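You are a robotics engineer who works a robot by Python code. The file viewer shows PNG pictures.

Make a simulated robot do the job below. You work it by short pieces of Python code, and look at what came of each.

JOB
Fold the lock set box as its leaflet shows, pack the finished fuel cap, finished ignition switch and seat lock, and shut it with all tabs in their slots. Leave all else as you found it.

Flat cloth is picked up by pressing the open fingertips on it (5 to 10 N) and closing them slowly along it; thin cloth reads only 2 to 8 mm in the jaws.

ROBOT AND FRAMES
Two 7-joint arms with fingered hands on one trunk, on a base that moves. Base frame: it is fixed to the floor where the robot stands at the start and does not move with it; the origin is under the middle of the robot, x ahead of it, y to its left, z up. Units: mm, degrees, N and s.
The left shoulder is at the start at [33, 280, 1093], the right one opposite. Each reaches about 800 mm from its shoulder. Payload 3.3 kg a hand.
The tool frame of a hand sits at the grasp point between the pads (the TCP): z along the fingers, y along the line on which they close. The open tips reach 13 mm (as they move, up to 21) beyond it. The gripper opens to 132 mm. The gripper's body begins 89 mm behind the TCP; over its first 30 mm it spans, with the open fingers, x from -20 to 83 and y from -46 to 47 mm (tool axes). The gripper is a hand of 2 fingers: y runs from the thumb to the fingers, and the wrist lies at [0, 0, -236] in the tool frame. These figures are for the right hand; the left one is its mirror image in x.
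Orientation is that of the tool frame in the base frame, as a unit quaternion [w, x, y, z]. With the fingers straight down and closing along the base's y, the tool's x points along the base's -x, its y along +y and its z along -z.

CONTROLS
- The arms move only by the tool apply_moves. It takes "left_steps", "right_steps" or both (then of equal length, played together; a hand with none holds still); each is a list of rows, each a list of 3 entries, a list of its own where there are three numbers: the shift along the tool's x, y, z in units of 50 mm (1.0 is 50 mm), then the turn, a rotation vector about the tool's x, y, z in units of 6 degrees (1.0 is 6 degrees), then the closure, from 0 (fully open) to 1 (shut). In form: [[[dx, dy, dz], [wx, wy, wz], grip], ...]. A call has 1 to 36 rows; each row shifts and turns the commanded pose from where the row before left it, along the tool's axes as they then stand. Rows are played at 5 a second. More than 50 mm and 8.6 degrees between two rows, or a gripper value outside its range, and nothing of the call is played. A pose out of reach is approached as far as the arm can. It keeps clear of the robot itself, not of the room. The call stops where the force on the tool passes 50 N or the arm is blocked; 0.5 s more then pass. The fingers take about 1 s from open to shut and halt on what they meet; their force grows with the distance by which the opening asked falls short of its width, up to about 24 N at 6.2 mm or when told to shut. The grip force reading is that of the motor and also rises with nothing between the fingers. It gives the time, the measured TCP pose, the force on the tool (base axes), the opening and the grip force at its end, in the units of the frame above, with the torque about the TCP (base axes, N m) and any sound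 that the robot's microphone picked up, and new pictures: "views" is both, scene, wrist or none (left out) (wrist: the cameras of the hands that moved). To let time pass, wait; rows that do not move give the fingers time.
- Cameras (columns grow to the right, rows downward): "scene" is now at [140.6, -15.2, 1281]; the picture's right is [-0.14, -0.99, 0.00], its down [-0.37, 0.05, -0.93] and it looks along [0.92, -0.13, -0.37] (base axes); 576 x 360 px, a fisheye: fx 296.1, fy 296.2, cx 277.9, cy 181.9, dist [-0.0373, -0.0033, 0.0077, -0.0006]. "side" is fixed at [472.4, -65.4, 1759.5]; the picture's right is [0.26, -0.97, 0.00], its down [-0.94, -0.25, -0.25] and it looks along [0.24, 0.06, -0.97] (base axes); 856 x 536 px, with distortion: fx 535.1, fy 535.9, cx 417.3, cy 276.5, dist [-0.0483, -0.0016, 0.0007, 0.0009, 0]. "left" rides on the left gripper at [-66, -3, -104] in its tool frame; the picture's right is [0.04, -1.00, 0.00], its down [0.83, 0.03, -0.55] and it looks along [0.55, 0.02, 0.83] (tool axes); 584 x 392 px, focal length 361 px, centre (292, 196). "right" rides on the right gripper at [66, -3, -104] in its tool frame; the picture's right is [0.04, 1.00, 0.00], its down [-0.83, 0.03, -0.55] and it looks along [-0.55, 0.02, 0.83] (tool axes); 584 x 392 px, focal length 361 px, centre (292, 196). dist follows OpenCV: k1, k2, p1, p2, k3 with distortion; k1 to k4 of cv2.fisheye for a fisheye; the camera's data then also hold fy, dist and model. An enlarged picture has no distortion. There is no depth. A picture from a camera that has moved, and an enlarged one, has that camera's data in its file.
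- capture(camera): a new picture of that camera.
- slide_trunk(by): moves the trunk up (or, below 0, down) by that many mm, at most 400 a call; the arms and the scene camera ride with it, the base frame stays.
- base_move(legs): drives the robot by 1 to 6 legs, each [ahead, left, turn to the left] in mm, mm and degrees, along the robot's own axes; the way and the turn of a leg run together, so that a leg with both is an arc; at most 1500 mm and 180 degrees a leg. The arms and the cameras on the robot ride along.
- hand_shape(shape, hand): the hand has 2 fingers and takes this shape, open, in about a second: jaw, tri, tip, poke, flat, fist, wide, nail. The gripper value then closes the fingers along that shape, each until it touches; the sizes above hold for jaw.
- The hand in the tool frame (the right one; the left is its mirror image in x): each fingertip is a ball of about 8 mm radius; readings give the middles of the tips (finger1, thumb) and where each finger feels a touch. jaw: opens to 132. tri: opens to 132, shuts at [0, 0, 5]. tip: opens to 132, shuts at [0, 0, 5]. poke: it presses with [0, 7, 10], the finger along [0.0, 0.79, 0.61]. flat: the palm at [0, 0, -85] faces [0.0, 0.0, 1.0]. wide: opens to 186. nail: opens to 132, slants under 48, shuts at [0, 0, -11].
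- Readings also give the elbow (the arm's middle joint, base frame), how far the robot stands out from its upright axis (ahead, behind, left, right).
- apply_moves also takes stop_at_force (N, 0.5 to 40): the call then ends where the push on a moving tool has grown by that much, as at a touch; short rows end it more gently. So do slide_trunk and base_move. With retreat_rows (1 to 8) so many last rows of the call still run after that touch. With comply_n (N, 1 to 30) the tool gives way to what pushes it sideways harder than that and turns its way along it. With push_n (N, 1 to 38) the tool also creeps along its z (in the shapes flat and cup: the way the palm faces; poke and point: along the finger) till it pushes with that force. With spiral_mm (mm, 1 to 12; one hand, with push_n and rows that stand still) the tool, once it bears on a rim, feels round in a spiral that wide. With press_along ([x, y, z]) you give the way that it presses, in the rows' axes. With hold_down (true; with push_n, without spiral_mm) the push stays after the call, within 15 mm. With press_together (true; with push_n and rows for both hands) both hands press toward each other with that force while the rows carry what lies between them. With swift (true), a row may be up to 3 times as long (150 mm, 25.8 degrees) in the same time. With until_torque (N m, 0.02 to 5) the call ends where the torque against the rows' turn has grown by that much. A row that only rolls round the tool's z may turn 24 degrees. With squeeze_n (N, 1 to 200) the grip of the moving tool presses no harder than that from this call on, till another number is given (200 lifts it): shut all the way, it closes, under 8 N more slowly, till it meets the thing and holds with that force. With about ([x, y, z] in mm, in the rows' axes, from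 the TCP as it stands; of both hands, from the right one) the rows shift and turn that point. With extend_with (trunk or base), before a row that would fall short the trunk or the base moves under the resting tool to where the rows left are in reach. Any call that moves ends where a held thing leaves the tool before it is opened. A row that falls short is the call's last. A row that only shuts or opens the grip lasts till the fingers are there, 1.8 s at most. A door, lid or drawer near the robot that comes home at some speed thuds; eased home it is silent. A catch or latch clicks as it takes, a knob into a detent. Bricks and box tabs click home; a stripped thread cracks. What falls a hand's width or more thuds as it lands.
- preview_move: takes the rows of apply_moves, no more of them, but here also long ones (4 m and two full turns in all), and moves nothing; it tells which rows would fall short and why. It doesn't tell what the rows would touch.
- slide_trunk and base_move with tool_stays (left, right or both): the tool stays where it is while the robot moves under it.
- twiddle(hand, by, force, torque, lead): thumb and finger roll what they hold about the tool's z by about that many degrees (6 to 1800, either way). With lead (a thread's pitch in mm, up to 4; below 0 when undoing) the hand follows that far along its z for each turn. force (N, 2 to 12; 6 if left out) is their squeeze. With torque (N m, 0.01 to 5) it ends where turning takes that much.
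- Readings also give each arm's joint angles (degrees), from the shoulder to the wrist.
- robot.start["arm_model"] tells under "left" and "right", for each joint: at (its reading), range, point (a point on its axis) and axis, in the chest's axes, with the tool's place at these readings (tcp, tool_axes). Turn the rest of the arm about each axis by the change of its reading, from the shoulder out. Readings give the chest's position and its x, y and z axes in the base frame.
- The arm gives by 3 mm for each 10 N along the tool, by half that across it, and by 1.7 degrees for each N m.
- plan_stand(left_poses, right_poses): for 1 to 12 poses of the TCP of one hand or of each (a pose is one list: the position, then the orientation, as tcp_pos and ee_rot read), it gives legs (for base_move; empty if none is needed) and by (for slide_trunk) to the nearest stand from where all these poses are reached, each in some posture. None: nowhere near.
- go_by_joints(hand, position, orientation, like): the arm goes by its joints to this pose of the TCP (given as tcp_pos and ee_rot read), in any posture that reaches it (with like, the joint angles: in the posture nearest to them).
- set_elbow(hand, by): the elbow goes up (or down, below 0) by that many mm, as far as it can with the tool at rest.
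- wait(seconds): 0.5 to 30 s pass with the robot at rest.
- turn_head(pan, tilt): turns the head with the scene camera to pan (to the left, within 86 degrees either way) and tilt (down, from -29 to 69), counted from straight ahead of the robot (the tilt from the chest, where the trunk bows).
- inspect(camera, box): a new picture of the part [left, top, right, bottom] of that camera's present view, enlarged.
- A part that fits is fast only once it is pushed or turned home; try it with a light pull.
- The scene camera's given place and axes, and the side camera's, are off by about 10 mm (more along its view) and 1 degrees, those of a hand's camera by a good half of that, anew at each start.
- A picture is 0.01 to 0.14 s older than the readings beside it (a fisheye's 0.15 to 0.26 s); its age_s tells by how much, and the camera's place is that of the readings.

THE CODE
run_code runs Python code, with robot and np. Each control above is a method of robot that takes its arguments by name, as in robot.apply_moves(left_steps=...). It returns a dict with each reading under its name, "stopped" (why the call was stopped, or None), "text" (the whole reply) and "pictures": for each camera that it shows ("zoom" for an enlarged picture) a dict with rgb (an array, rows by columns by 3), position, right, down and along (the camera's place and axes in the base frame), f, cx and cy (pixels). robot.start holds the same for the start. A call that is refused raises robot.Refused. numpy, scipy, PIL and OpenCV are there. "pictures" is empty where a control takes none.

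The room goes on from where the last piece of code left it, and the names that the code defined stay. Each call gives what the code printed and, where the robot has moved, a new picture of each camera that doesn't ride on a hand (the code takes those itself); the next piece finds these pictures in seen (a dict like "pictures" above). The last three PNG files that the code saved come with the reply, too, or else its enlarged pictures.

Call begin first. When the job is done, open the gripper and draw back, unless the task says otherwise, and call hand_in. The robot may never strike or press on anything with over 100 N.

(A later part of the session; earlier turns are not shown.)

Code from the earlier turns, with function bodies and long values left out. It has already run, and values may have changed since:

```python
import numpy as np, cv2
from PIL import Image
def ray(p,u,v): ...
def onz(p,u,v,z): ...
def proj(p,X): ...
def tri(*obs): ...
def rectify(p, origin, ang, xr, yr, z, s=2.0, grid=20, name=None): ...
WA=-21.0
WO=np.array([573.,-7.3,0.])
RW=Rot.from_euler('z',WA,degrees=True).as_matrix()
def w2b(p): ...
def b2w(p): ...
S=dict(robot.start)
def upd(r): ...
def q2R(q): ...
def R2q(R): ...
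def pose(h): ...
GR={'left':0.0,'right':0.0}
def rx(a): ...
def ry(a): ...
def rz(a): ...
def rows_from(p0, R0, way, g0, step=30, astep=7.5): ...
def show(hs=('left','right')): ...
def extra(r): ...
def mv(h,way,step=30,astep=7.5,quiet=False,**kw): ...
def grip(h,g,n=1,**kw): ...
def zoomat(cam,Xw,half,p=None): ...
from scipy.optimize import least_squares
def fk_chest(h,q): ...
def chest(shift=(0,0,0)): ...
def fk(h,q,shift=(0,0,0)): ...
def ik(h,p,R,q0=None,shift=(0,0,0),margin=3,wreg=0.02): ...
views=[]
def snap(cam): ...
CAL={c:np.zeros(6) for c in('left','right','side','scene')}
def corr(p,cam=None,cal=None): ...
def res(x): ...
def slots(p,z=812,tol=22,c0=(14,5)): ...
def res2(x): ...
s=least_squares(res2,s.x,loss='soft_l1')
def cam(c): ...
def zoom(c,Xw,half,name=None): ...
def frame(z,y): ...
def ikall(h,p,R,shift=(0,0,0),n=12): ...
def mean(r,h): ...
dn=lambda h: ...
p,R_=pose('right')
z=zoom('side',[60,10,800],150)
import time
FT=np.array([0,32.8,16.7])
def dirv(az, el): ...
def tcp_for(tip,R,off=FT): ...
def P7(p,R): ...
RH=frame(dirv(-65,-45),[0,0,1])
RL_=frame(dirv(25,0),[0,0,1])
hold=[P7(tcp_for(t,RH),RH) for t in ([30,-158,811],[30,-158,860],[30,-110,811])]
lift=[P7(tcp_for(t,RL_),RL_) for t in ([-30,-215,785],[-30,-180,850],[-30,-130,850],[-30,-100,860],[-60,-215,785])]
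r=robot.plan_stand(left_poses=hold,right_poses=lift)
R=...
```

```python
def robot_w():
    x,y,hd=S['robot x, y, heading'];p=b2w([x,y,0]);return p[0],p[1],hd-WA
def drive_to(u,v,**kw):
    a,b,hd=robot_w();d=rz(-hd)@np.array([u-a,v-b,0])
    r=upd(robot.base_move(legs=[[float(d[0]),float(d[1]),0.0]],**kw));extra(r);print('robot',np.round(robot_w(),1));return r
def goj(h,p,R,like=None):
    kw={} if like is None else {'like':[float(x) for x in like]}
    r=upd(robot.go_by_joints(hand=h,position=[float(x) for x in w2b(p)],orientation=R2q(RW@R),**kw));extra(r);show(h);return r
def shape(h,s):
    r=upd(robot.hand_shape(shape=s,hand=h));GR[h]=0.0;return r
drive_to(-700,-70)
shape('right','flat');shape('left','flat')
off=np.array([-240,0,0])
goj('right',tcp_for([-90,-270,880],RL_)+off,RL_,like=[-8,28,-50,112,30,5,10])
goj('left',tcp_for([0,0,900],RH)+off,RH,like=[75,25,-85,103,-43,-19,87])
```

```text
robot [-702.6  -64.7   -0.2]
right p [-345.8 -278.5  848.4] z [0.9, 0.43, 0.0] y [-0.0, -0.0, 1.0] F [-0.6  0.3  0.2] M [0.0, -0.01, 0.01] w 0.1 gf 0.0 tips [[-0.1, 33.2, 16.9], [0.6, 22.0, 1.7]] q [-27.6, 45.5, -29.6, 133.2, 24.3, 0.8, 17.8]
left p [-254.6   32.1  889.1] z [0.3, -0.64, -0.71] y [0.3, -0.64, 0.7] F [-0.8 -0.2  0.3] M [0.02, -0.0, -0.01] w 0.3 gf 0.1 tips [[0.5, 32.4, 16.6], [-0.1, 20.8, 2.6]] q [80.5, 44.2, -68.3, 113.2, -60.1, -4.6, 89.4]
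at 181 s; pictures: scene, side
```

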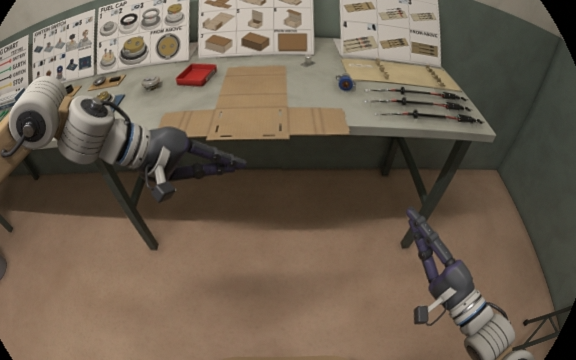

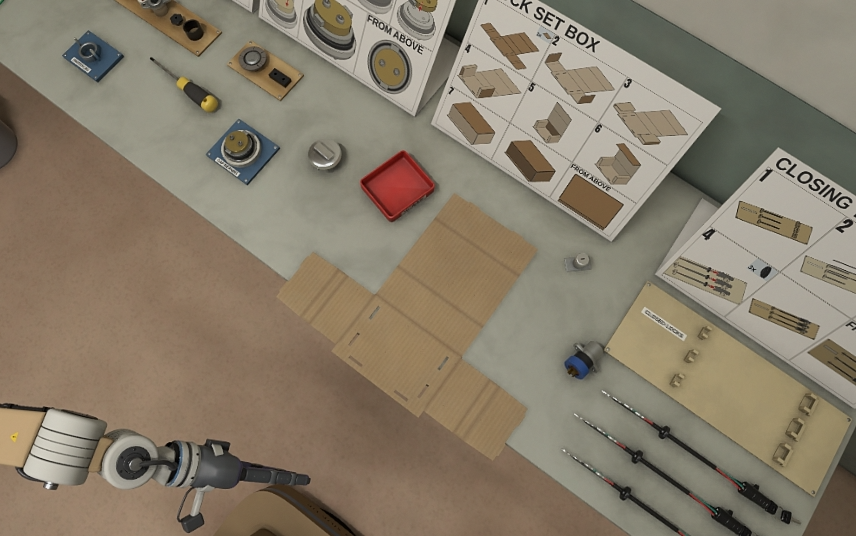

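```python
BX={'u':-64.0,'v':9.5,'yaw':-0.5,'R':[0,0,0],'L':[0,0,0],'B':[0,0,0]}
HW=96.7;DP=129.8;ZH=803.0
def bx(p,B=None):
    B=B or BX
    return np.array([B['u'],B['v'],0])+rz(B['yaw'])@np.array(p,float)
def side_chain(a): # (outward distance, height) of h1,h2,h3,end,tab
    pts=[np.array([HW,0.])];t=0
    for L,ang in zip((63,20.2,61,3.2),list(a)+[0]):
        t+=ang;pts.append(pts[-1]+L*np.array([np.cos(np.radians(t)),np.sin(np.radians(t))]))
    return np.array(pts)
def back_chain(a):
    pts=[np.array([DP,0.])];t=0
    for L,ang in zip((66.5,118,65,3.2),list(a)+[0]):
        t+=ang;pts.append(pts[-1]+L*np.array([np.cos(np.radians(t)),np.sin(np.radians(t))]))
    return np.array(pts)
def wire(B=None):
    B=B or BX;L=[]
    def add(*ps): L.append(np.array([bx(p,B) for p in ps]))
    add([0,HW,ZH],[0,-HW,ZH],[DP,-HW,ZH],[DP,HW,ZH],[0,HW,ZH])
    for s in(1,-1):
        for a,b in((27,55),(86.5,114.5)): add([a,s*74.2,ZH],[b,s*74.2,ZH],[b,s*79.2,ZH],[a,s*79.2,ZH],[a,s*74.2,ZH])
        add([10,s*36,ZH],[15,s*36,ZH],[15,s*64,ZH],[10,s*64,ZH],[10,s*36,ZH])
        c=side_chain(B['L' if s>0 else 'R']);fr=[14.5,14.5,15,18];re=[127.5,127.5,127,124]
        add(*[[fr[i],s*c[i,0],ZH+c[i,1]] for i in range(4)],*[[re[i],s*c[i,0],ZH+c[i,1]] for i in range(3,-1,-1)])
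        for i in(1,2): add([fr[i],s*c[i,0],ZH+c[i,1]],[re[i],s*c[i,0],ZH+c[i,1]])
    c=back_chain(B['B'])
    add(*[[c[i,0],HW,ZH+c[i,1]] for i in range(4)],*[[c[i,0],-HW,ZH+c[i,1]] for i in range(3,-1,-1)])
    for i in(1,2): add([c[i,0],HW,ZH+c[i,1]],[c[i,0],-HW,ZH+c[i,1]])
    return L
def tips(h):
    p,R=pose(h);return [p+R@np.array(t) for t in S[h+'_fingertips']]
def overlay(p,name=None,B=None,scale=1,draw=True):
    im=np.ascontiguousarray(p['rgb']).copy()
    if scale!=1: im=cv2.resize(im,None,fx=scale,fy=scale,interpolation=cv2.INTER_CUBIC)
    def pj(X):
        X=np.array([w2b(x) for x in X]);ok=((X-p['position'])@p['along'])>15
        return (proj(p,X)+.5)*scale-.5,ok
    if draw:
      for l in wire(B):
        for a,b in zip(l[:-1],l[1:]):
            uv,ok=pj(np.linspace(a,b,8))
            for i in range(7):
                if ok[i] and ok[i+1] and np.abs(uv[i:i+2]).max()<5000: cv2.line(im,tuple((uv[i]*16).astype(int)),tuple((uv[i+1]*16).astype(int)),(0,255,255),1,cv2.LINE_AA,4)
      for h in('left','right'):
        uv,ok=pj(tips(h))
        for x,o in zip(uv,ok):
            if o and np.abs(x).max()<5000: cv2.drawMarker(im,tuple(x.astype(int)),(255,255,0),cv2.MARKER_CROSS,10,1)
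    if name: Image.fromarray(im).save(name)
    return im
def tipmv(h,way,off=FT,**kw):
    if isinstance(way,tuple): way=[way]
    r=mv(h,[(tcp_for(t,R,off),R,GR[h]) for t,R in way],**kw)
    if not kw.get('quiet'): print('   tips',*tips(h))
    return r
drive_to(-460,-90)
tipmv('left',[([30,-100,870],RH),([30,-158,830],RH)])
tipmv('right',[([-90,-215,830],RL_),([-70,-215,782],RL_)])
overlay(zoom('side',[0,-150,800],60),'a.png');overlay(cam('right'),'b.png',scale=1.5);overlay(cam('left'),'c.png',scale=1.5)
```

```text
robot [-457.7  -92.1   -0.3]
  >> left joints allow a turn about the tool's z of: [290.0, -110.0]
left p [  17.4 -125.7  820.8] z [0.3, -0.64, -0.71] y [0.3, -0.64, 0.7] F [0.7 0.2 0.2] M [-0.03, -0.0, 0.01] w 0.3 gf 0.0 tips [[0.5, 32.4, 16.6], [-0.1, 20.8, 2.6]] q [75.8, 19.0, -75.1, 92.1, -52.5, -16.8, 83.2]
   tips [  32.6 -156.9  831.9] [  24.4 -140.8  833.6]
  >> right joints allow a turn about the tool's z of: [180.0, -190.0]
right p [ -86.  -221.1  749.4] z [0.91, 0.42, 0.0] y [-0.0, -0.0, 1.0] F [-0.3  0.2  0.1] M [0.04, -0.01, 0.0] w 0.1 gf 0.1 tips [[-0.1, 33.2, 16.9], [0.6, 22.0, 1.7]] q [-17.1, 24.4, -39.4, 109.6, 20.3, 10.0, 8.1]
   tips [ -70.7 -214.2  782.7] [ -84.7 -219.9  771.4]
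at 188 s; pictures: scene, side, a.png, b.png, c.png
```

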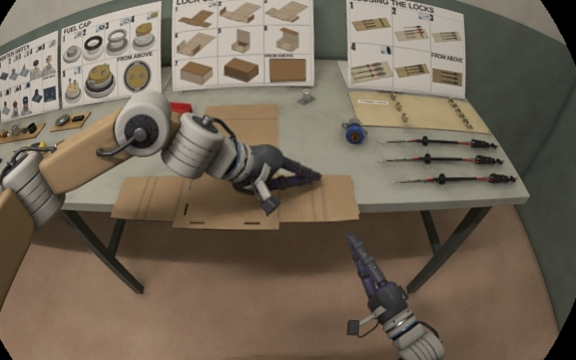

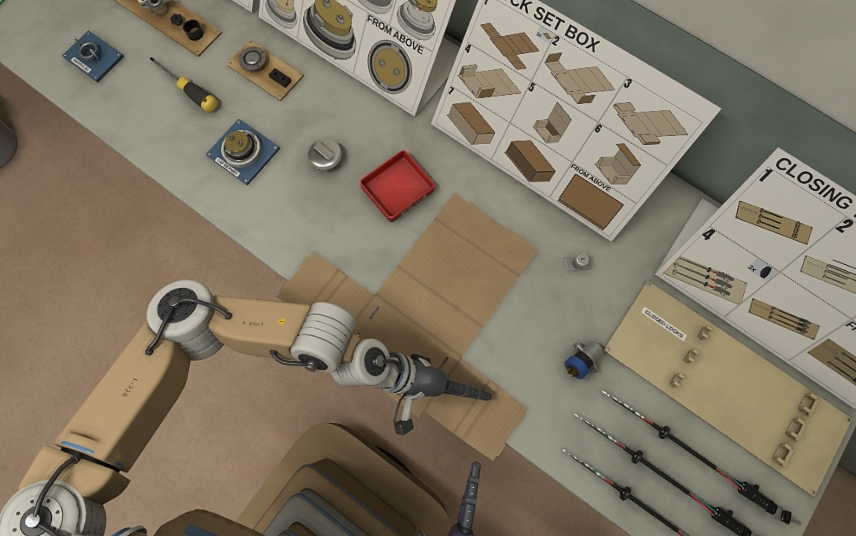

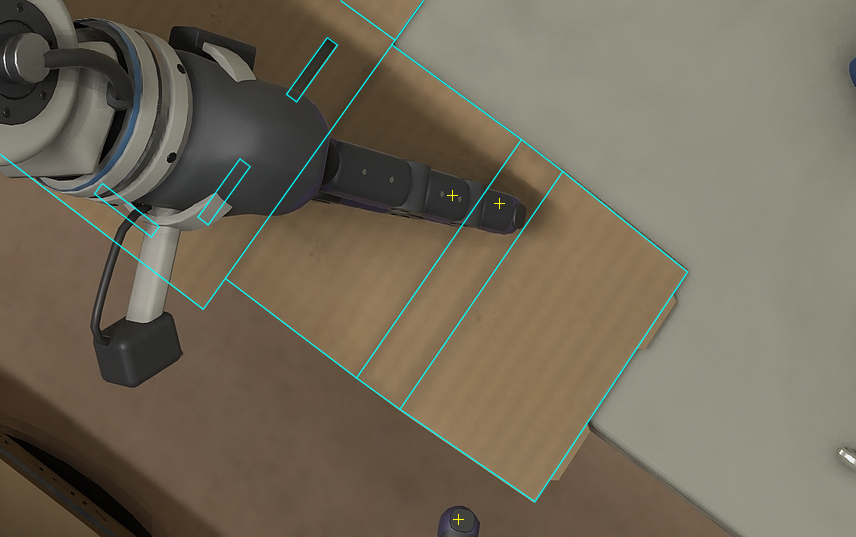

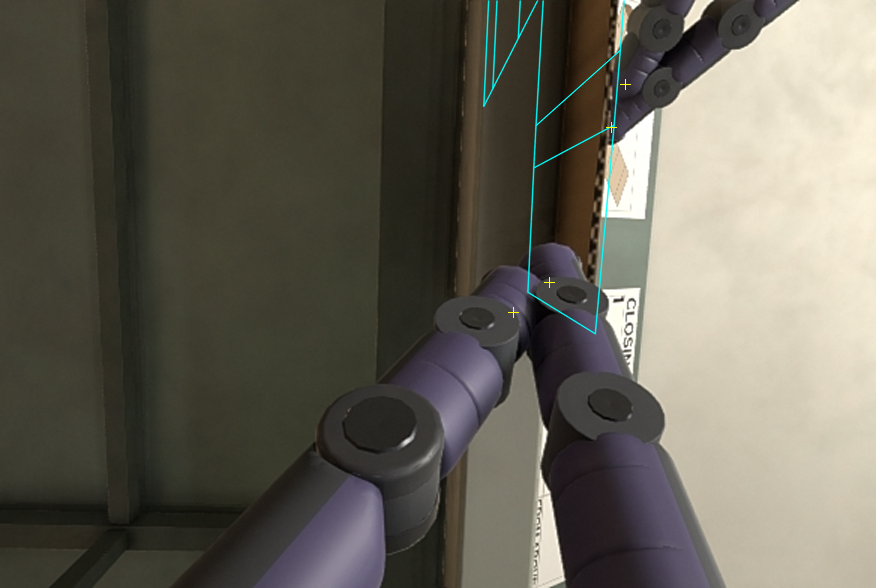

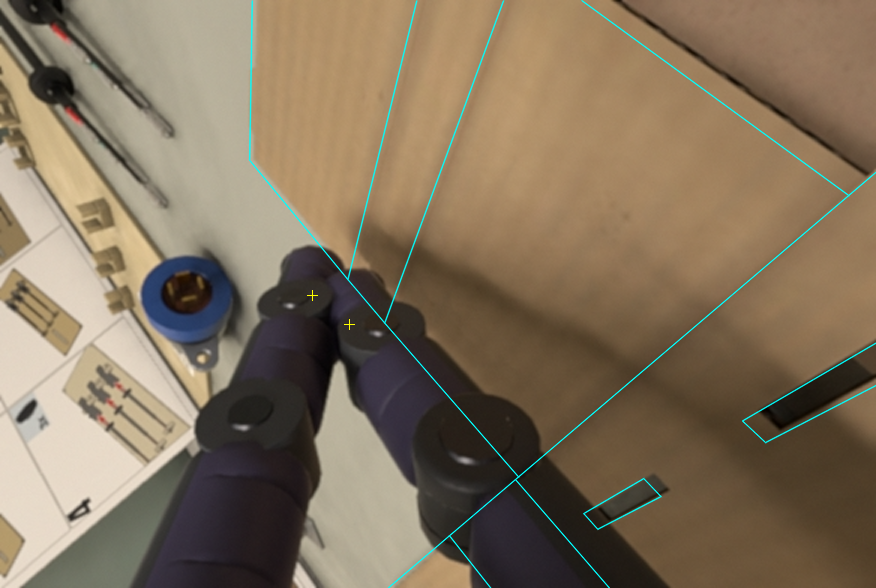

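```python
def crop(im,c,half=40,s=6):
    x0,y0=int(c[0])-half,int(c[1])-half
    o=cv2.resize(np.ascontiguousarray(im[max(y0,0):y0+2*half,max(x0,0):x0+2*half]),None,fx=s,fy=s,interpolation=cv2.INTER_CUBIC)
    for k in range((x0//10+1)*10,x0+2*half,10):
        x=int((k-x0+.5)*s);cv2.line(o,(x,0),(x,8),(255,255,0),1);cv2.putText(o,str(k),(x-12,20),0,0.4,(255,255,0),1)
    for k in range((y0//10+1)*10,y0+2*half,10):
        y=int((k-y0+.5)*s);cv2.line(o,(0,y),(8,y),(255,255,0),1);cv2.putText(o,str(k),(10,y+4),0,0.4,(255,255,0),1)
    return o,(x0,y0)
outs=[]
for v,tp in((views[0],[[-0.3,74.5,5.2],[0.0,-74.8,5.4]]),(views[6],[[-0.2,73.4,4.2],[-0.4,-75.9,5.9]])):
    for t in tp:
        X=v['tcp']+v['R']@np.array(t);uv=proj(v,X)[0];rad=v['f']*8.5/np.linalg.norm(X-v['position'])
        o,(x0,y0)=crop(v['rgb'],uv,45,5)
        cv2.circle(o,(int((uv[0]-x0+.5)*5),int((uv[1]-y0+.5)*5)),int(rad*5),(0,255,0),1)
        print(v['cam'],uv,rad);outs.append(cv2.resize(o,(450,450)))
Image.fromarray(np.vstack([np.hstack(outs[:2]),np.hstack(outs[2:])])).save('a.png')
```

```text
right [500.7 190.9] 20.254579262485574
right [ 85.  174.9] 20.77860397600669
left [ 87.9 197.3] 20.94945454080415
left [513.5 179.5] 20.796939621081155
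at 188 s; pictures: a.png
```

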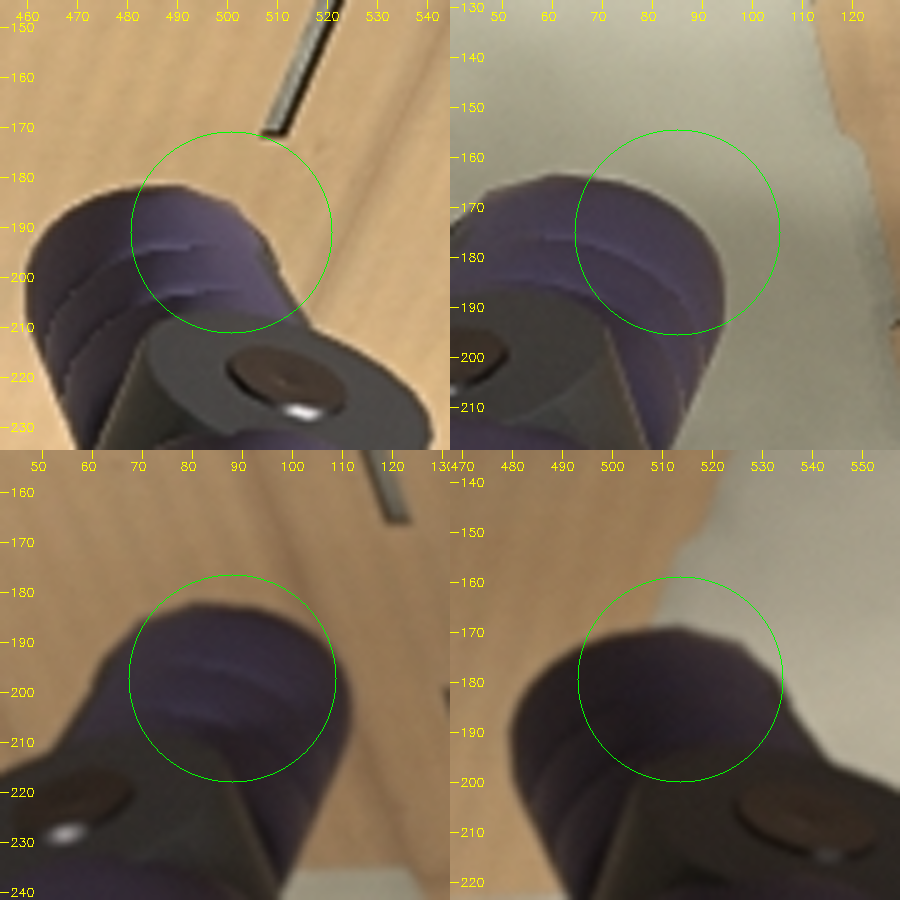

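```python
xobs=[]
for v,tp,uvs in((views[0],[[-0.3,74.5,5.2],[0.0,-74.8,5.4]],[(484,203),(69,185.5)]),(views[6],[[-0.2,73.4,4.2],[-0.4,-75.9,5.9]],[(87,204),(505,191)])):
    for t,uv in zip(tp,uvs): xobs.append((v,v['tcp']+v['R']@np.array(t),np.array(uv,float),0.8))
zc=zoom('side',[0,-150,800],60);pc=cam('side');p0=snap('side')
for h,uv in(('left',(505,214)),('right',(459,527))):
    o,d=ray(zc,*uv);full=proj(pc,o+d*900)[0]
    xobs.append((p0,w2b(tips(h)[0]),full,0.35))
def res3(x):
    cal={c:x[13+6*i:19+6*i] for i,c in enumerate(('left','right','side','scene'))}
    e=list(res2(x))
    for v,X,uv,sg in xobs: e+=list((proj(corr(v,cal=cal),X)[0]-uv)/sg)
    return np.array(e)
old=b2w(onz(pc,*proj(pc,w2b([-64,9.5,803]))[0],803));uv0=proj(pc,w2b([-64,9.5,803]))[0]
s3=least_squares(res3,s.x,loss='soft_l1')
for i,c in enumerate(('left','right','side','scene')): CAL[c]=s3.x[13+6*i:19+6*i].copy()
print(s3.x[:12].reshape(6,2),s3.x[12]);print({c:np.round(v,2).tolist() for c,v in CAL.items()});e=res3(s3.x);print(e.std(),e[-12:])
new=b2w(onz(cam('side'),*uv0,803));print(new)
BX['u'],BX['v']=new[0],new[1]
overlay(zoom('side',[0,-150,800],60),'a.png');overlay(cam('right'),'b.png',scale=1.5);overlay(cam('left'),'c.png',scale=1.5)
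```

```text
[[ 24.4  63.6]
 [ 25.6 -37.1]
 [ 53.1  90.6]
 [112.1  91. ]
 [ 54.6 -63.4]
 [114.5 -62.6]] 802.1049396345411
{'left': [0.76, -1.45, -2.14, 0.93, 0.28, -0.65], 'right': [2.52, -1.51, -2.89, 1.13, 0.65, -0.15], 'side': [-2.29, -8.44, 8.35, 0.32, 0.04, -0.31], 'scene': [-5.0, 3.38, 0.44, -0.33, -0.49, 0.06]}
1.6596619389423382 [ 0.2 -0.4 10.4  0.7 -0.4  1.1  0.4  1.5 -1.8 -2.1  0.3  0.4]
[-62.5  11.  803. ]
at 188 s; pictures: a.png, b.png, c.png
```

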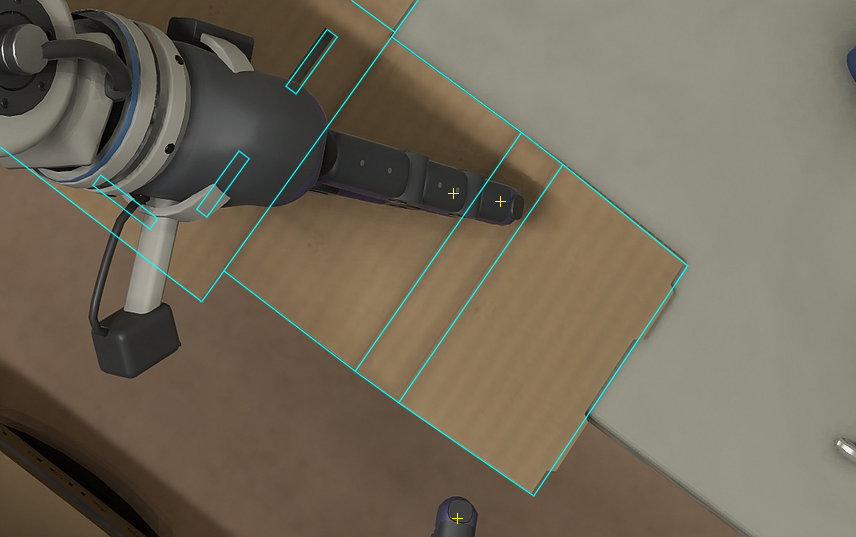

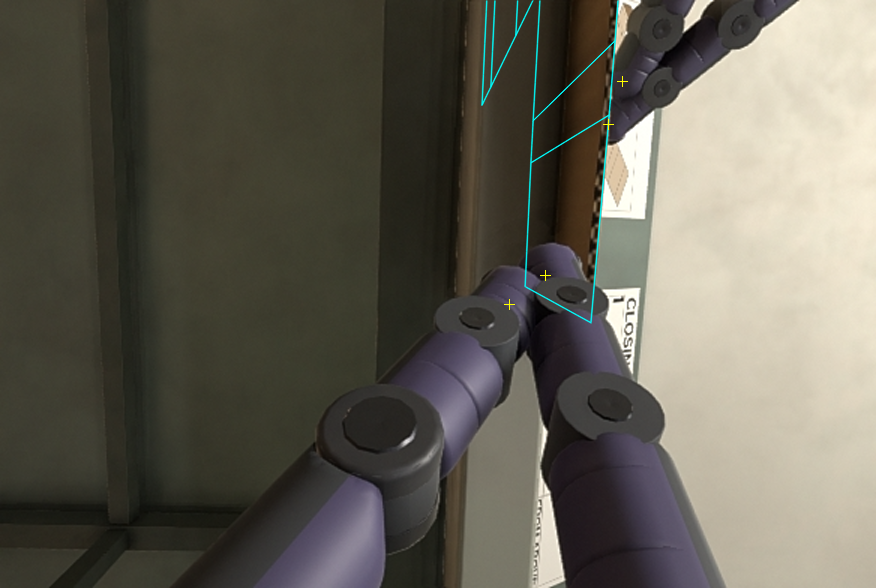

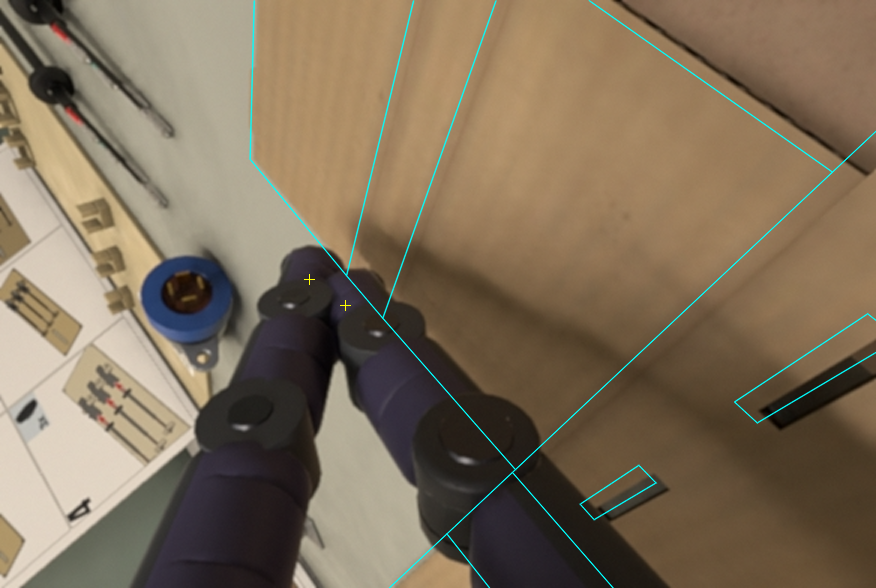

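```python
def press(h,n,rows=8,hold=True):
    r=grip(h,GR[h],rows,push_n=n,press_along=dn(h),hold_down=hold);print('   mean',mean(r,h),'tips',*tips(h));return r
def still(h='right',t=1.0):
    r=upd(robot.wait(seconds=t))
    for k in('left','right'): print('   ',k,'meanF',np.round(mean(r,k),2).tolist(),'tip',tips(k)[0],S.get(k+'_touch') if k+'_touch' in r else '')
    return r
tipmv('left',([30,-157,815],RH),step=5)
press('left',7)
def arc_pt(hinge,ang,L,s,u,gap=11.5):
    # hinge=(outward,height) ; panel angle ang from outward horizontal; ball centre on the outer face
    a=np.radians(ang);o=hinge[0]+L*np.cos(a)+gap*np.sin(a);z=hinge[1]+L*np.sin(a)-gap*np.cos(a)
    return bx([u,s*o,ZH+z])
h3=side_chain([0,0,0])[2]
tipmv('right',(arc_pt(h3,-8,45,-1,33),RL_),step=8)
still()
tipmv('right',[(arc_pt(h3,a,45,-1,33),RL_) for a in range(-4,21,4)])
still()
tipmv('right',[(arc_pt(h3,a,45,-1,33),RL_) for a in range(25,46,5)])
still()
BX['R']=[0,0,45]
overlay(zoom('side',[0,-150,800],60),'a.png');overlay(cam('right'),'b.png',scale=1.5)
```

```text
>> left joints allow a turn about the tool's z of: [290.0, -120.0]
left p [  13.2 -125.8  803.3] z [0.3, -0.64, -0.71] y [0.3, -0.64, 0.7] F [-0.3  0.7  0.2] M [-0.02, -0.02, 0.0] w 0.3 gf 0.1 tips [[0.5, 32.4, 16.6], [-0.1, 20.8, 2.6]] q [73.5, 19.2, -76.0, 92.0, -50.3, -17.9, 81.2]
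   tips [  28.3 -157.1  814.3] [  20.1 -140.9  816.1]
  >> left joints allow a turn about the tool's z of: [290.0, -120.0]
left p [  13.9 -127.2  796.1] z [0.3, -0.65, -0.7] y [0.3, -0.63, 0.71] F [-0.8  1.   7.2] M [-0.16, -0.11, 0.02] w 0.3 gf 0.0 tips [[0.2, 33.2, 17.2], [-0.5, 21.6, 1.0]] q [72.3, 19.5, -76.3, 91.7, -48.5, -18.0, 79.5]
   mean [-0.4  0.4  4.6] tips [  29.1 -159.3  807.7] [  20.2 -141.7  810.8]
  >> right joints allow a turn about the tool's z of: [180.0, -200.0]
right p [ -42.7 -218.9  753.4] z [0.91, 0.42, 0.0] y [-0.0, 0.01, 1.0] F [-0.2 -0.6  0.7] M [0.02, -0.02, 0.02] w 0.1 gf 0.1 tips [[-0.1, 33.2, 16.9], [0.6, 22.0, 1.7]] q [-10.2, 22.6, -38.0, 106.0, 17.5, 6.2, 10.5]
   tips [ -27.4 -211.7  786.6] [ -41.5 -217.5  775.4]
    left meanF [-1.19, 0.13, 6.6] tip [  29.1 -159.2  807.7] 
    right meanF [-0.13, 0.14, 0.09] tip [ -27.7 -211.7  786.5] 
  >> right joints allow a turn about the tool's z of: [170.0, -190.0]
right p [ -46.1 -222.3  774.1] z [0.91, 0.42, 0.0] y [-0.0, -0.01, 1.0] F [-0.6  0.3 -1.9] M [-0.02, 0.0, 0.01] w 0.1 gf 0.0 tips [[-0.1, 31.9, 17.0], [0.2, 19.7, 3.5]] q [-11.6, 24.3, -37.3, 111.8, 17.5, 2.5, 10.3]
   tips [ -30.7 -215.4  806.1] [ -43.  -220.7  793.8]
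    left meanF [-0.93, 0.68, 6.68] tip [  29.3 -159.   807.7] 
    right meanF [0.31, 0.25, -1.19] tip [ -30.8 -215.6  805.7] 
  >> right joints allow a turn about the tool's z of: [170.0, -190.0]
right p [ -47.  -216.1  794.8] z [0.91, 0.42, -0.0] y [0.0, 0.0, 1.0] F [-0.6 -2.1 -2.7] M [0.04, -0.01, 0.01] w 0.1 gf 0.0 tips [[-0.3, 31.5, 16.4], [0.2, 19.7, 3.5]] q [-11.5, 24.2, -37.5, 116.4, 17.6, -2.2, 8.4]
   tips [ -31.9 -209.3  826.2] [ -43.9 -214.4  814.5]
    left meanF [-0.8, 1.62, 7.84] tip [  29.2 -156.2  810. ] 
    right meanF [-1.17, -1.36, -2.14] tip [ -31.8 -209.3  826.1]
at 198 s; pictures: scene, side, a.png, b.png
```

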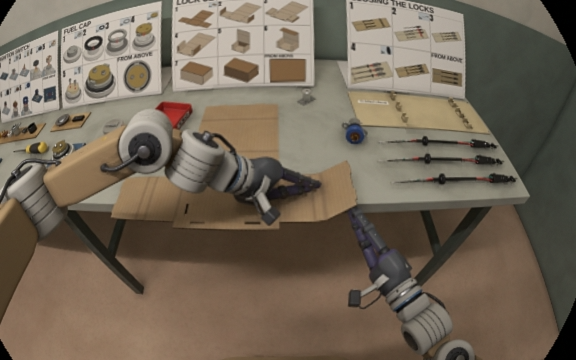

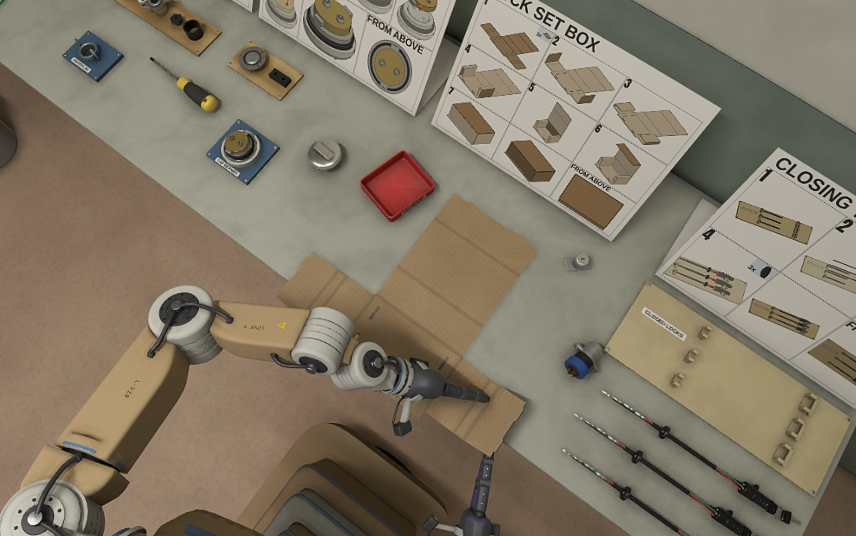

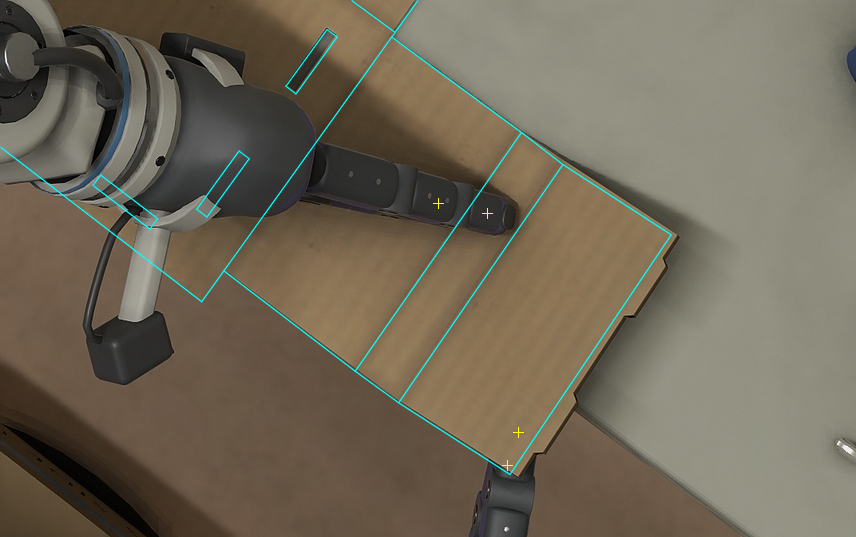

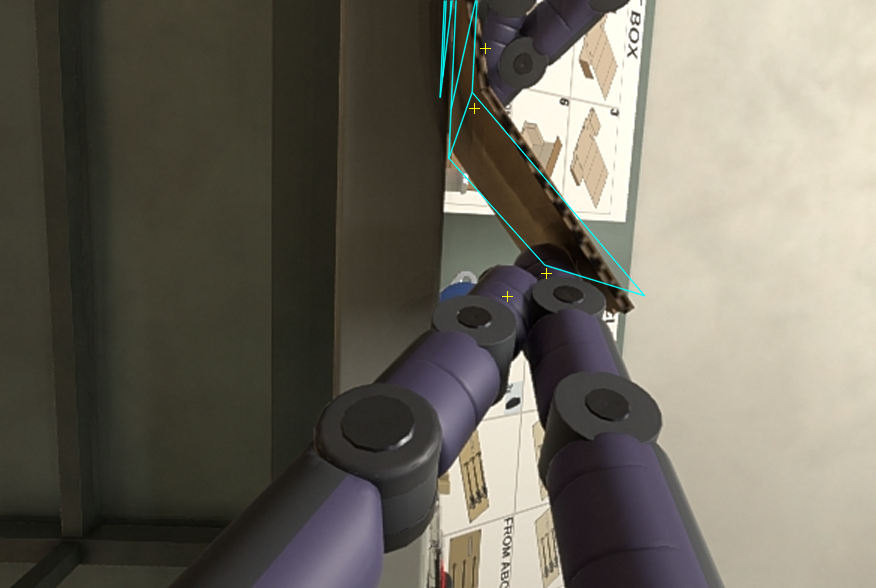

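```python
press('left',14)
for a0,a1 in((50,66),(70,86),(90,101)):
    tipmv('right',[(arc_pt(h3,a,47,-1,33,gap=10.5),RL_) for a in range(a0,a1,5)],quiet=True)
    print(a1-1);still()
BX['R']=[0,0,100]
overlay(zoom('side',[0,-150,800],60),'a.png');overlay(cam('right'),'b.png',scale=1.5);overlay(cam('left'),'c.png',scale=1.5)
```

```text
>> left_touch: [[0.0, 29.6, 10.5], -] | left joints allow a turn about the tool's z of: [290.0, -120.0]
left p [  16.2 -128.4  795.6] z [0.31, -0.66, -0.69] y [0.29, -0.62, 0.73] F [-0.2 -0.5 15.6] M [-0.45, -0.17, 0.02] w 0.3 gf 0.1 tips [[0.6, 33.2, 17.7], [-0.5, 22.9, 1.9]] q [71.4, 19.9, -76.3, 91.6, -46.9, -18.0, 78.2]
   mean [-1.9  2.2 12.3] tips [  31.9 -160.5  807.5] [  23.  -144.1  810.9]
65
    left meanF [-0.25, 0.92, 14.47] tip [  30.  -159.1  808.7] [[-0.3, 29.3, 11.5], None]
    right meanF [0.16, -1.28, -1.43] tip [ -30.8 -198.5  837.9] 
85
    left meanF [-0.47, 1.35, 14.74] tip [  30.9 -157.   808.7] [[-0.4, 33.8, 15.0], None]
    right meanF [-0.28, -2.0, -0.8] tip [ -31.5 -183.7  849.4] 
100
    left meanF [-1.3, 4.37, 13.32] tip [  31.3 -157.8  806.7] [[-0.9, 32.8, 16.3], None]
    right meanF [-0.07, -1.93, 0.14] tip [ -30.7 -170.2  849. ]
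at 207 s; pictures: scene, side, a.png, b.png, c.png
```

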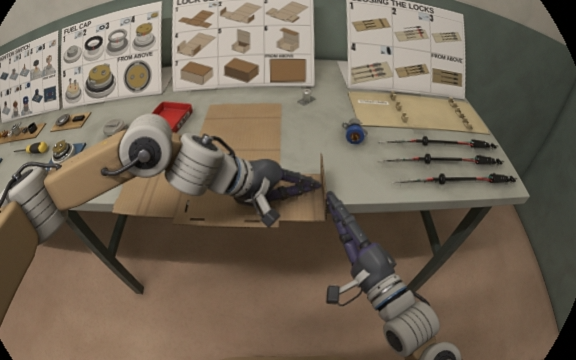

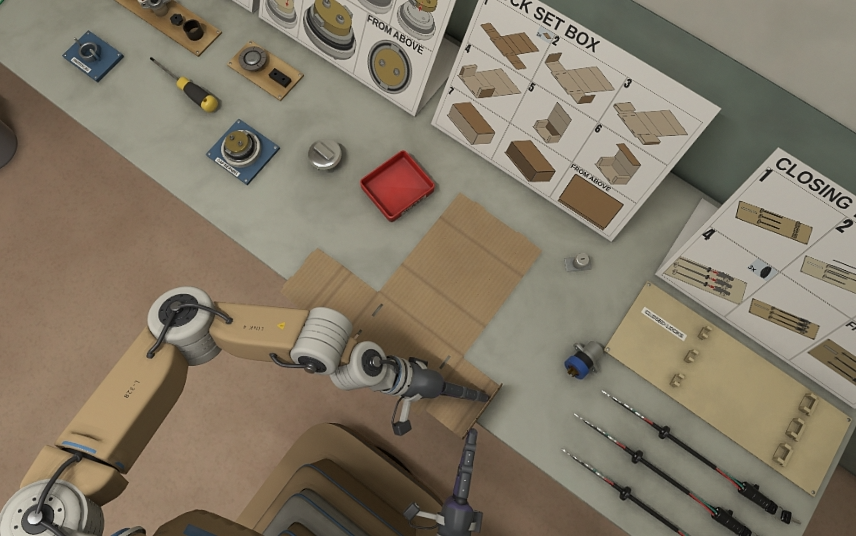

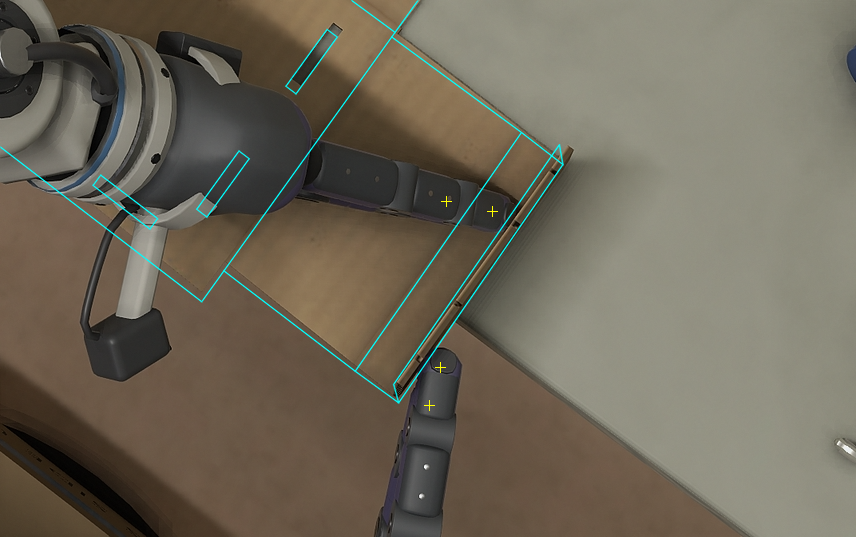

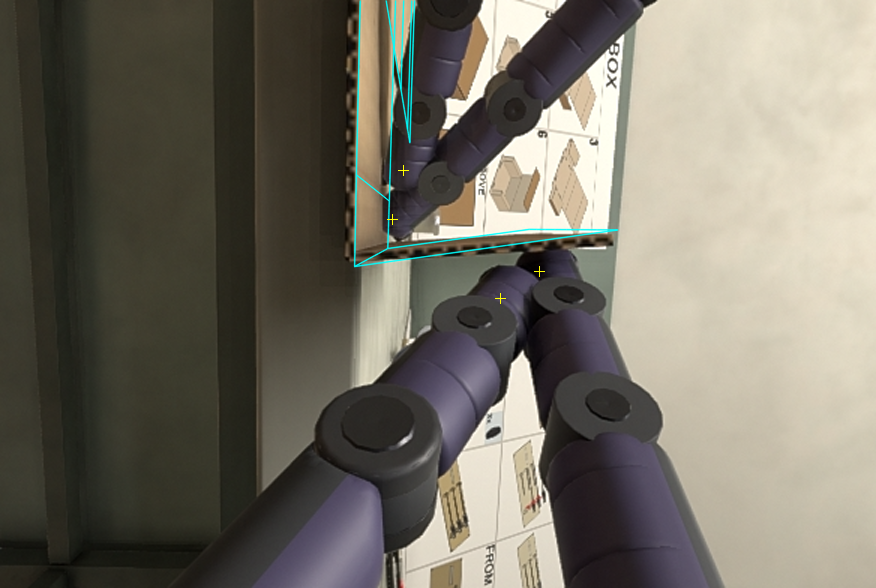

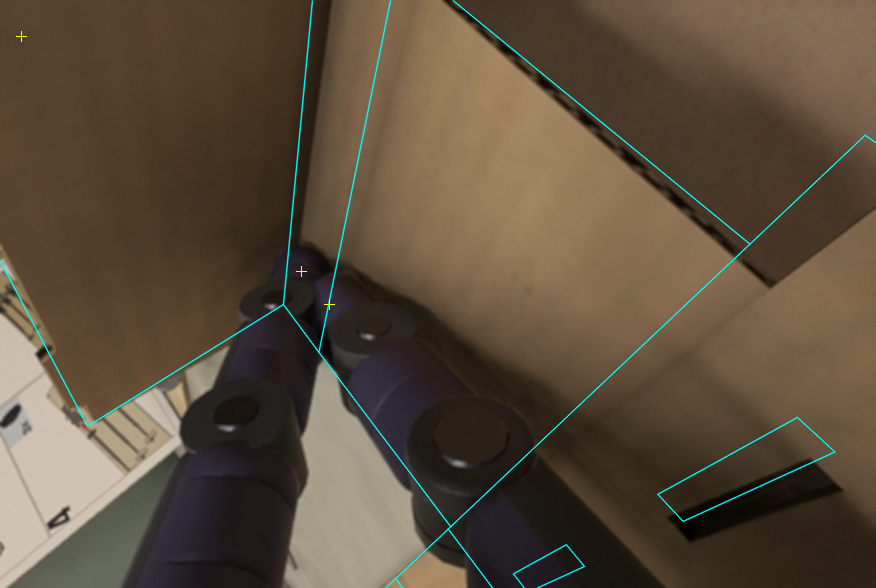

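```python
tipmv('right',[(arc_pt(h3,a,47,-1,33,gap=10.5),RL_) for a in range(90,39,-10)],quiet=True)
tipmv('right',([-75,-215,840],RL_),quiet=True)
still()
BX['R']=[0,0,70]
overlay(zoom('side',[0,-80,800],90),'a.png');overlay(cam('right'),'b.png',scale=1.5)
```

```text
left meanF [0.07, 1.21, 14.82] tip [  33.2 -158.6  808.8] [[0.3, 28.5, 10.8], None]
    right meanF [0.25, -0.13, 0.03] tip [ -75.  -213.7  838.2]
at 211 s; pictures: scene, side, a.png, b.png
```

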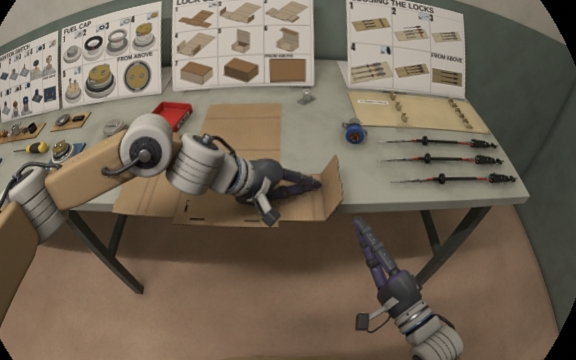

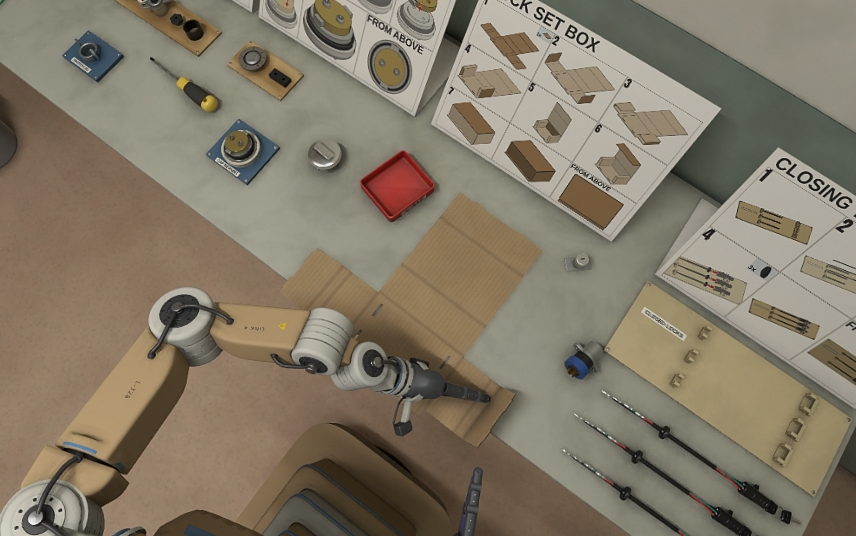

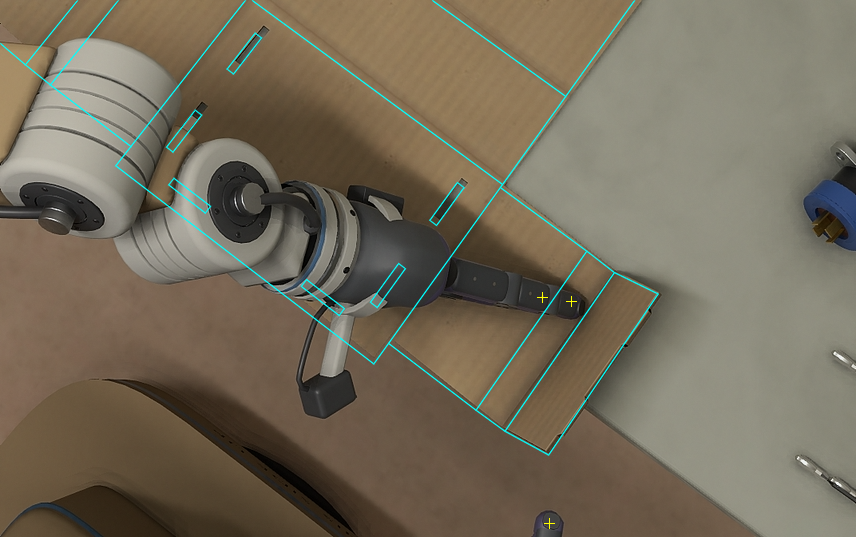

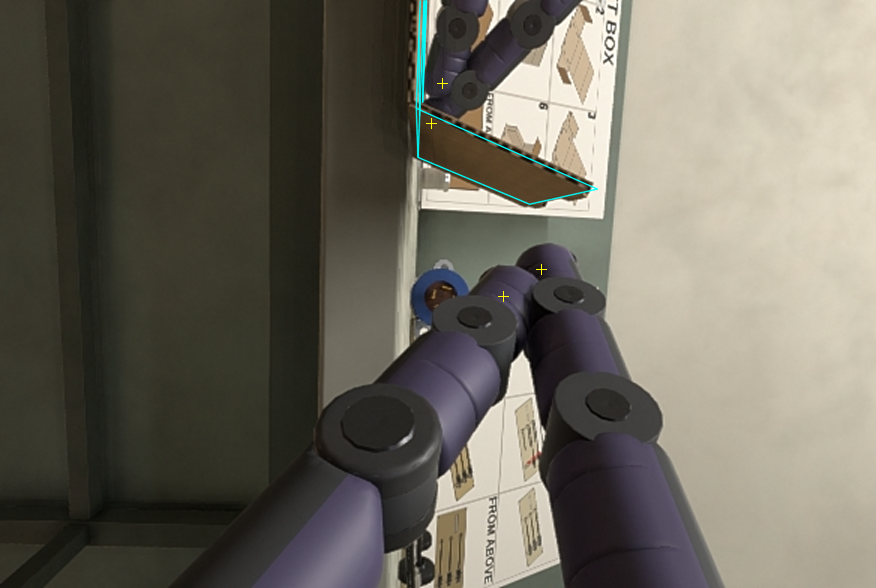

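```python
from scipy.optimize import minimize
from scipy.ndimage import map_coordinates,gaussian_filter
import copy
def segs(B,sel=None):
    out=[]
    for i,l in enumerate(wire(B)):
        if sel is not None and i not in sel: continue
        for a,b in zip(l[:-1],l[1:]): out.append((a,b))
    return out
# wire indices: 0 base; 1-3 left slots; 4-6 left flap; 7-9 right slots; 10-12 right flap; 13-15 back
def fitbox(ps,free,sel=None,B=None,sig=(4,2,1.0),verbose=True):
    B=copy.deepcopy(B or BX)
    if not isinstance(ps,list): ps=[ps]
    def get(B): return np.array([B[k] if isinstance(k,str) else B[k[0]][k[1]] for k in free],float)
    def put(x):
        C=copy.deepcopy(B)
        for k,v in zip(free,x):
            if isinstance(k,str): C[k]=float(v)
            else: C[k[0]][k[1]]=float(v)
        return C
    ns=[max(2,int(np.linalg.norm(a-b)/3)) for a,b in segs(B,sel)]
    x=get(B);sc=np.array([{'u':2,'v':2,'yaw':1}.get(k,4) if isinstance(k,str) else 4 for k in free])
    for sg in sig:
        G=[]
        for p in ps:
            im=np.log(p['rgb'].astype(float)+20)
            ch=[im.mean(2),2*(im[...,0]-im[...,2])]
            G.append([(gaussian_filter(c,sg,order=(0,1))*sg,gaussian_filter(c,sg,order=(1,0))*sg) for c in ch])
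        def cost(x):
            P=[];D=[]
            for (a,b),n in zip(segs(put(x),sel),ns):
                t=(np.arange(n)+.5)/n;P.append(a+t[:,None]*(b-a));D.append(np.tile((b-a)/np.linalg.norm(b-a),(n,1)))
            P=np.vstack(P)@RW.T+WO;D=np.vstack(D)@RW.T;tot=0
            for p,g in zip(ps,G):
                uv=proj(p,P);d=proj(p,P+D)-uv;d/=np.linalg.norm(d,axis=1)[:,None]+1e-9
                val=0
                for gx,gy in g:
                    val=val+(map_coordinates(gx,uv.T[::-1],order=1)*-d[:,1]+map_coordinates(gy,uv.T[::-1],order=1)*d[:,0])**2
                val=np.sqrt(val);tot+=np.sum(val/(val+0.08))
            return -tot
        r=minimize(cost,x,method='Nelder-Mead',options={'initial_simplex':np.vstack([x,x+np.diag(sc*sg/3)]),'xatol':0.05,'fatol':0.02,'maxiter':300});x=r.x
    B=put(x)
    if verbose: print('fit',{k:np.round(v,1).tolist() for k,v in B.items()})
    return B
z=zoom('side',[70,10,800],150)
t=time.time();BX=fitbox(z,['u','v','yaw'],sel=[0,1,2,3,4,7,8,9,13]);BX=fitbox(z,[('R',2)],sel=[10]);print(time.time()-t)
overlay(z,'a.png')
```

```text
fit {'u': -58.7, 'v': 12.9, 'yaw': -1.8, 'R': [0, 0, 70], 'L': [0, 0, 0], 'B': [0, 0, 0]}
fit {'u': -58.7, 'v': 12.9, 'yaw': -1.8, 'R': [0.0, 0.0, 69.2], 'L': [0, 0, 0], 'B': [0, 0, 0]}
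1.755842924118042
at 211 s; pictures: a.png
```

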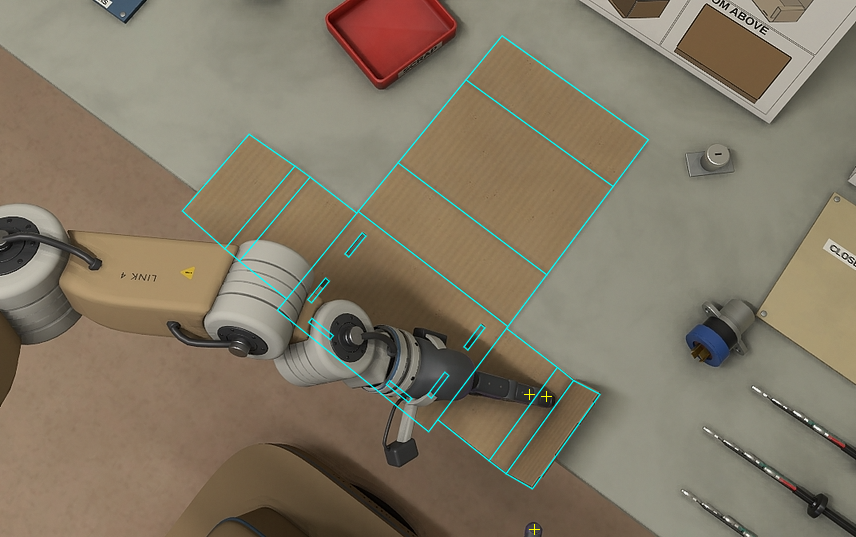

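```python
def b2box(p): return rz(-BX['yaw'])@(np.array(p)-np.array([BX['u'],BX['v'],0]))
tipmv('left',[(tips('left')[0]+[0,2,10],RH),(bx([88,-161,820]),RH)],quiet=True)
tipmv('left',(bx([88,-161,813]),RH),quiet=True)
press('left',13);print(b2box(tips('left')[0]))
tipmv('right',[(arc_pt(h3,55,50,-1,0,gap=14),RL_),(arc_pt(h3,58,50,-1,75,gap=14),RL_)],quiet=True)
tipmv('right',[(arc_pt(h3,a,50,-1,75,gap=10.5),RL_) for a in range(65,111,5)],quiet=True);still()
tipmv('right',[(arc_pt(h3,a,50,-1,75,gap=10.5),RL_) for a in range(114,127,4)],quiet=True);still()
BX['R']=[0,0,122]
overlay(zoom('side',[0,-80,800],90),'a.png');overlay(cam('right'),'b.png',scale=1.5)
```

```text
>> left_touch: [[-0.2, 28.6, 10.9], -] | left joints allow a turn about the tool's z of: [290.0, -120.0]
left p [  11.8 -120.5  795.1] z [0.31, -0.66, -0.69] y [0.29, -0.62, 0.73] F [-0.5  0.  14.7] M [-0.51, -0.23, -0.01] w 0.3 gf 0.1 tips [[-0.5, 33.6, 16.1], [-0.2, 24.3, 0.7]] q [70.6, 21.1, -75.3, 93.4, -47.6, -18.8, 78.2]
   mean [-0.9  1.  10.3] tips [  26.1 -152.2  808.4] [  18.9 -136.2  812.3]
[  89.8 -162.3  808.4]
    left meanF [-0.31, 3.34, 14.44] tip [  26.4 -149.7  808.2] 
    right meanF [0.24, -1.96, -0.21] tip [  12.  -161.9  851.8] 
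    left meanF [-0.12, 4.03, 13.53] tip [  28.1 -149.9  809.2] [[-1.6, 34.5, 17.4], None]
    right meanF [0.56, -3.98, 1.06] tip [  11.9 -148.   849.7]
at 223 s; pictures: scene, side, a.png, b.png
```

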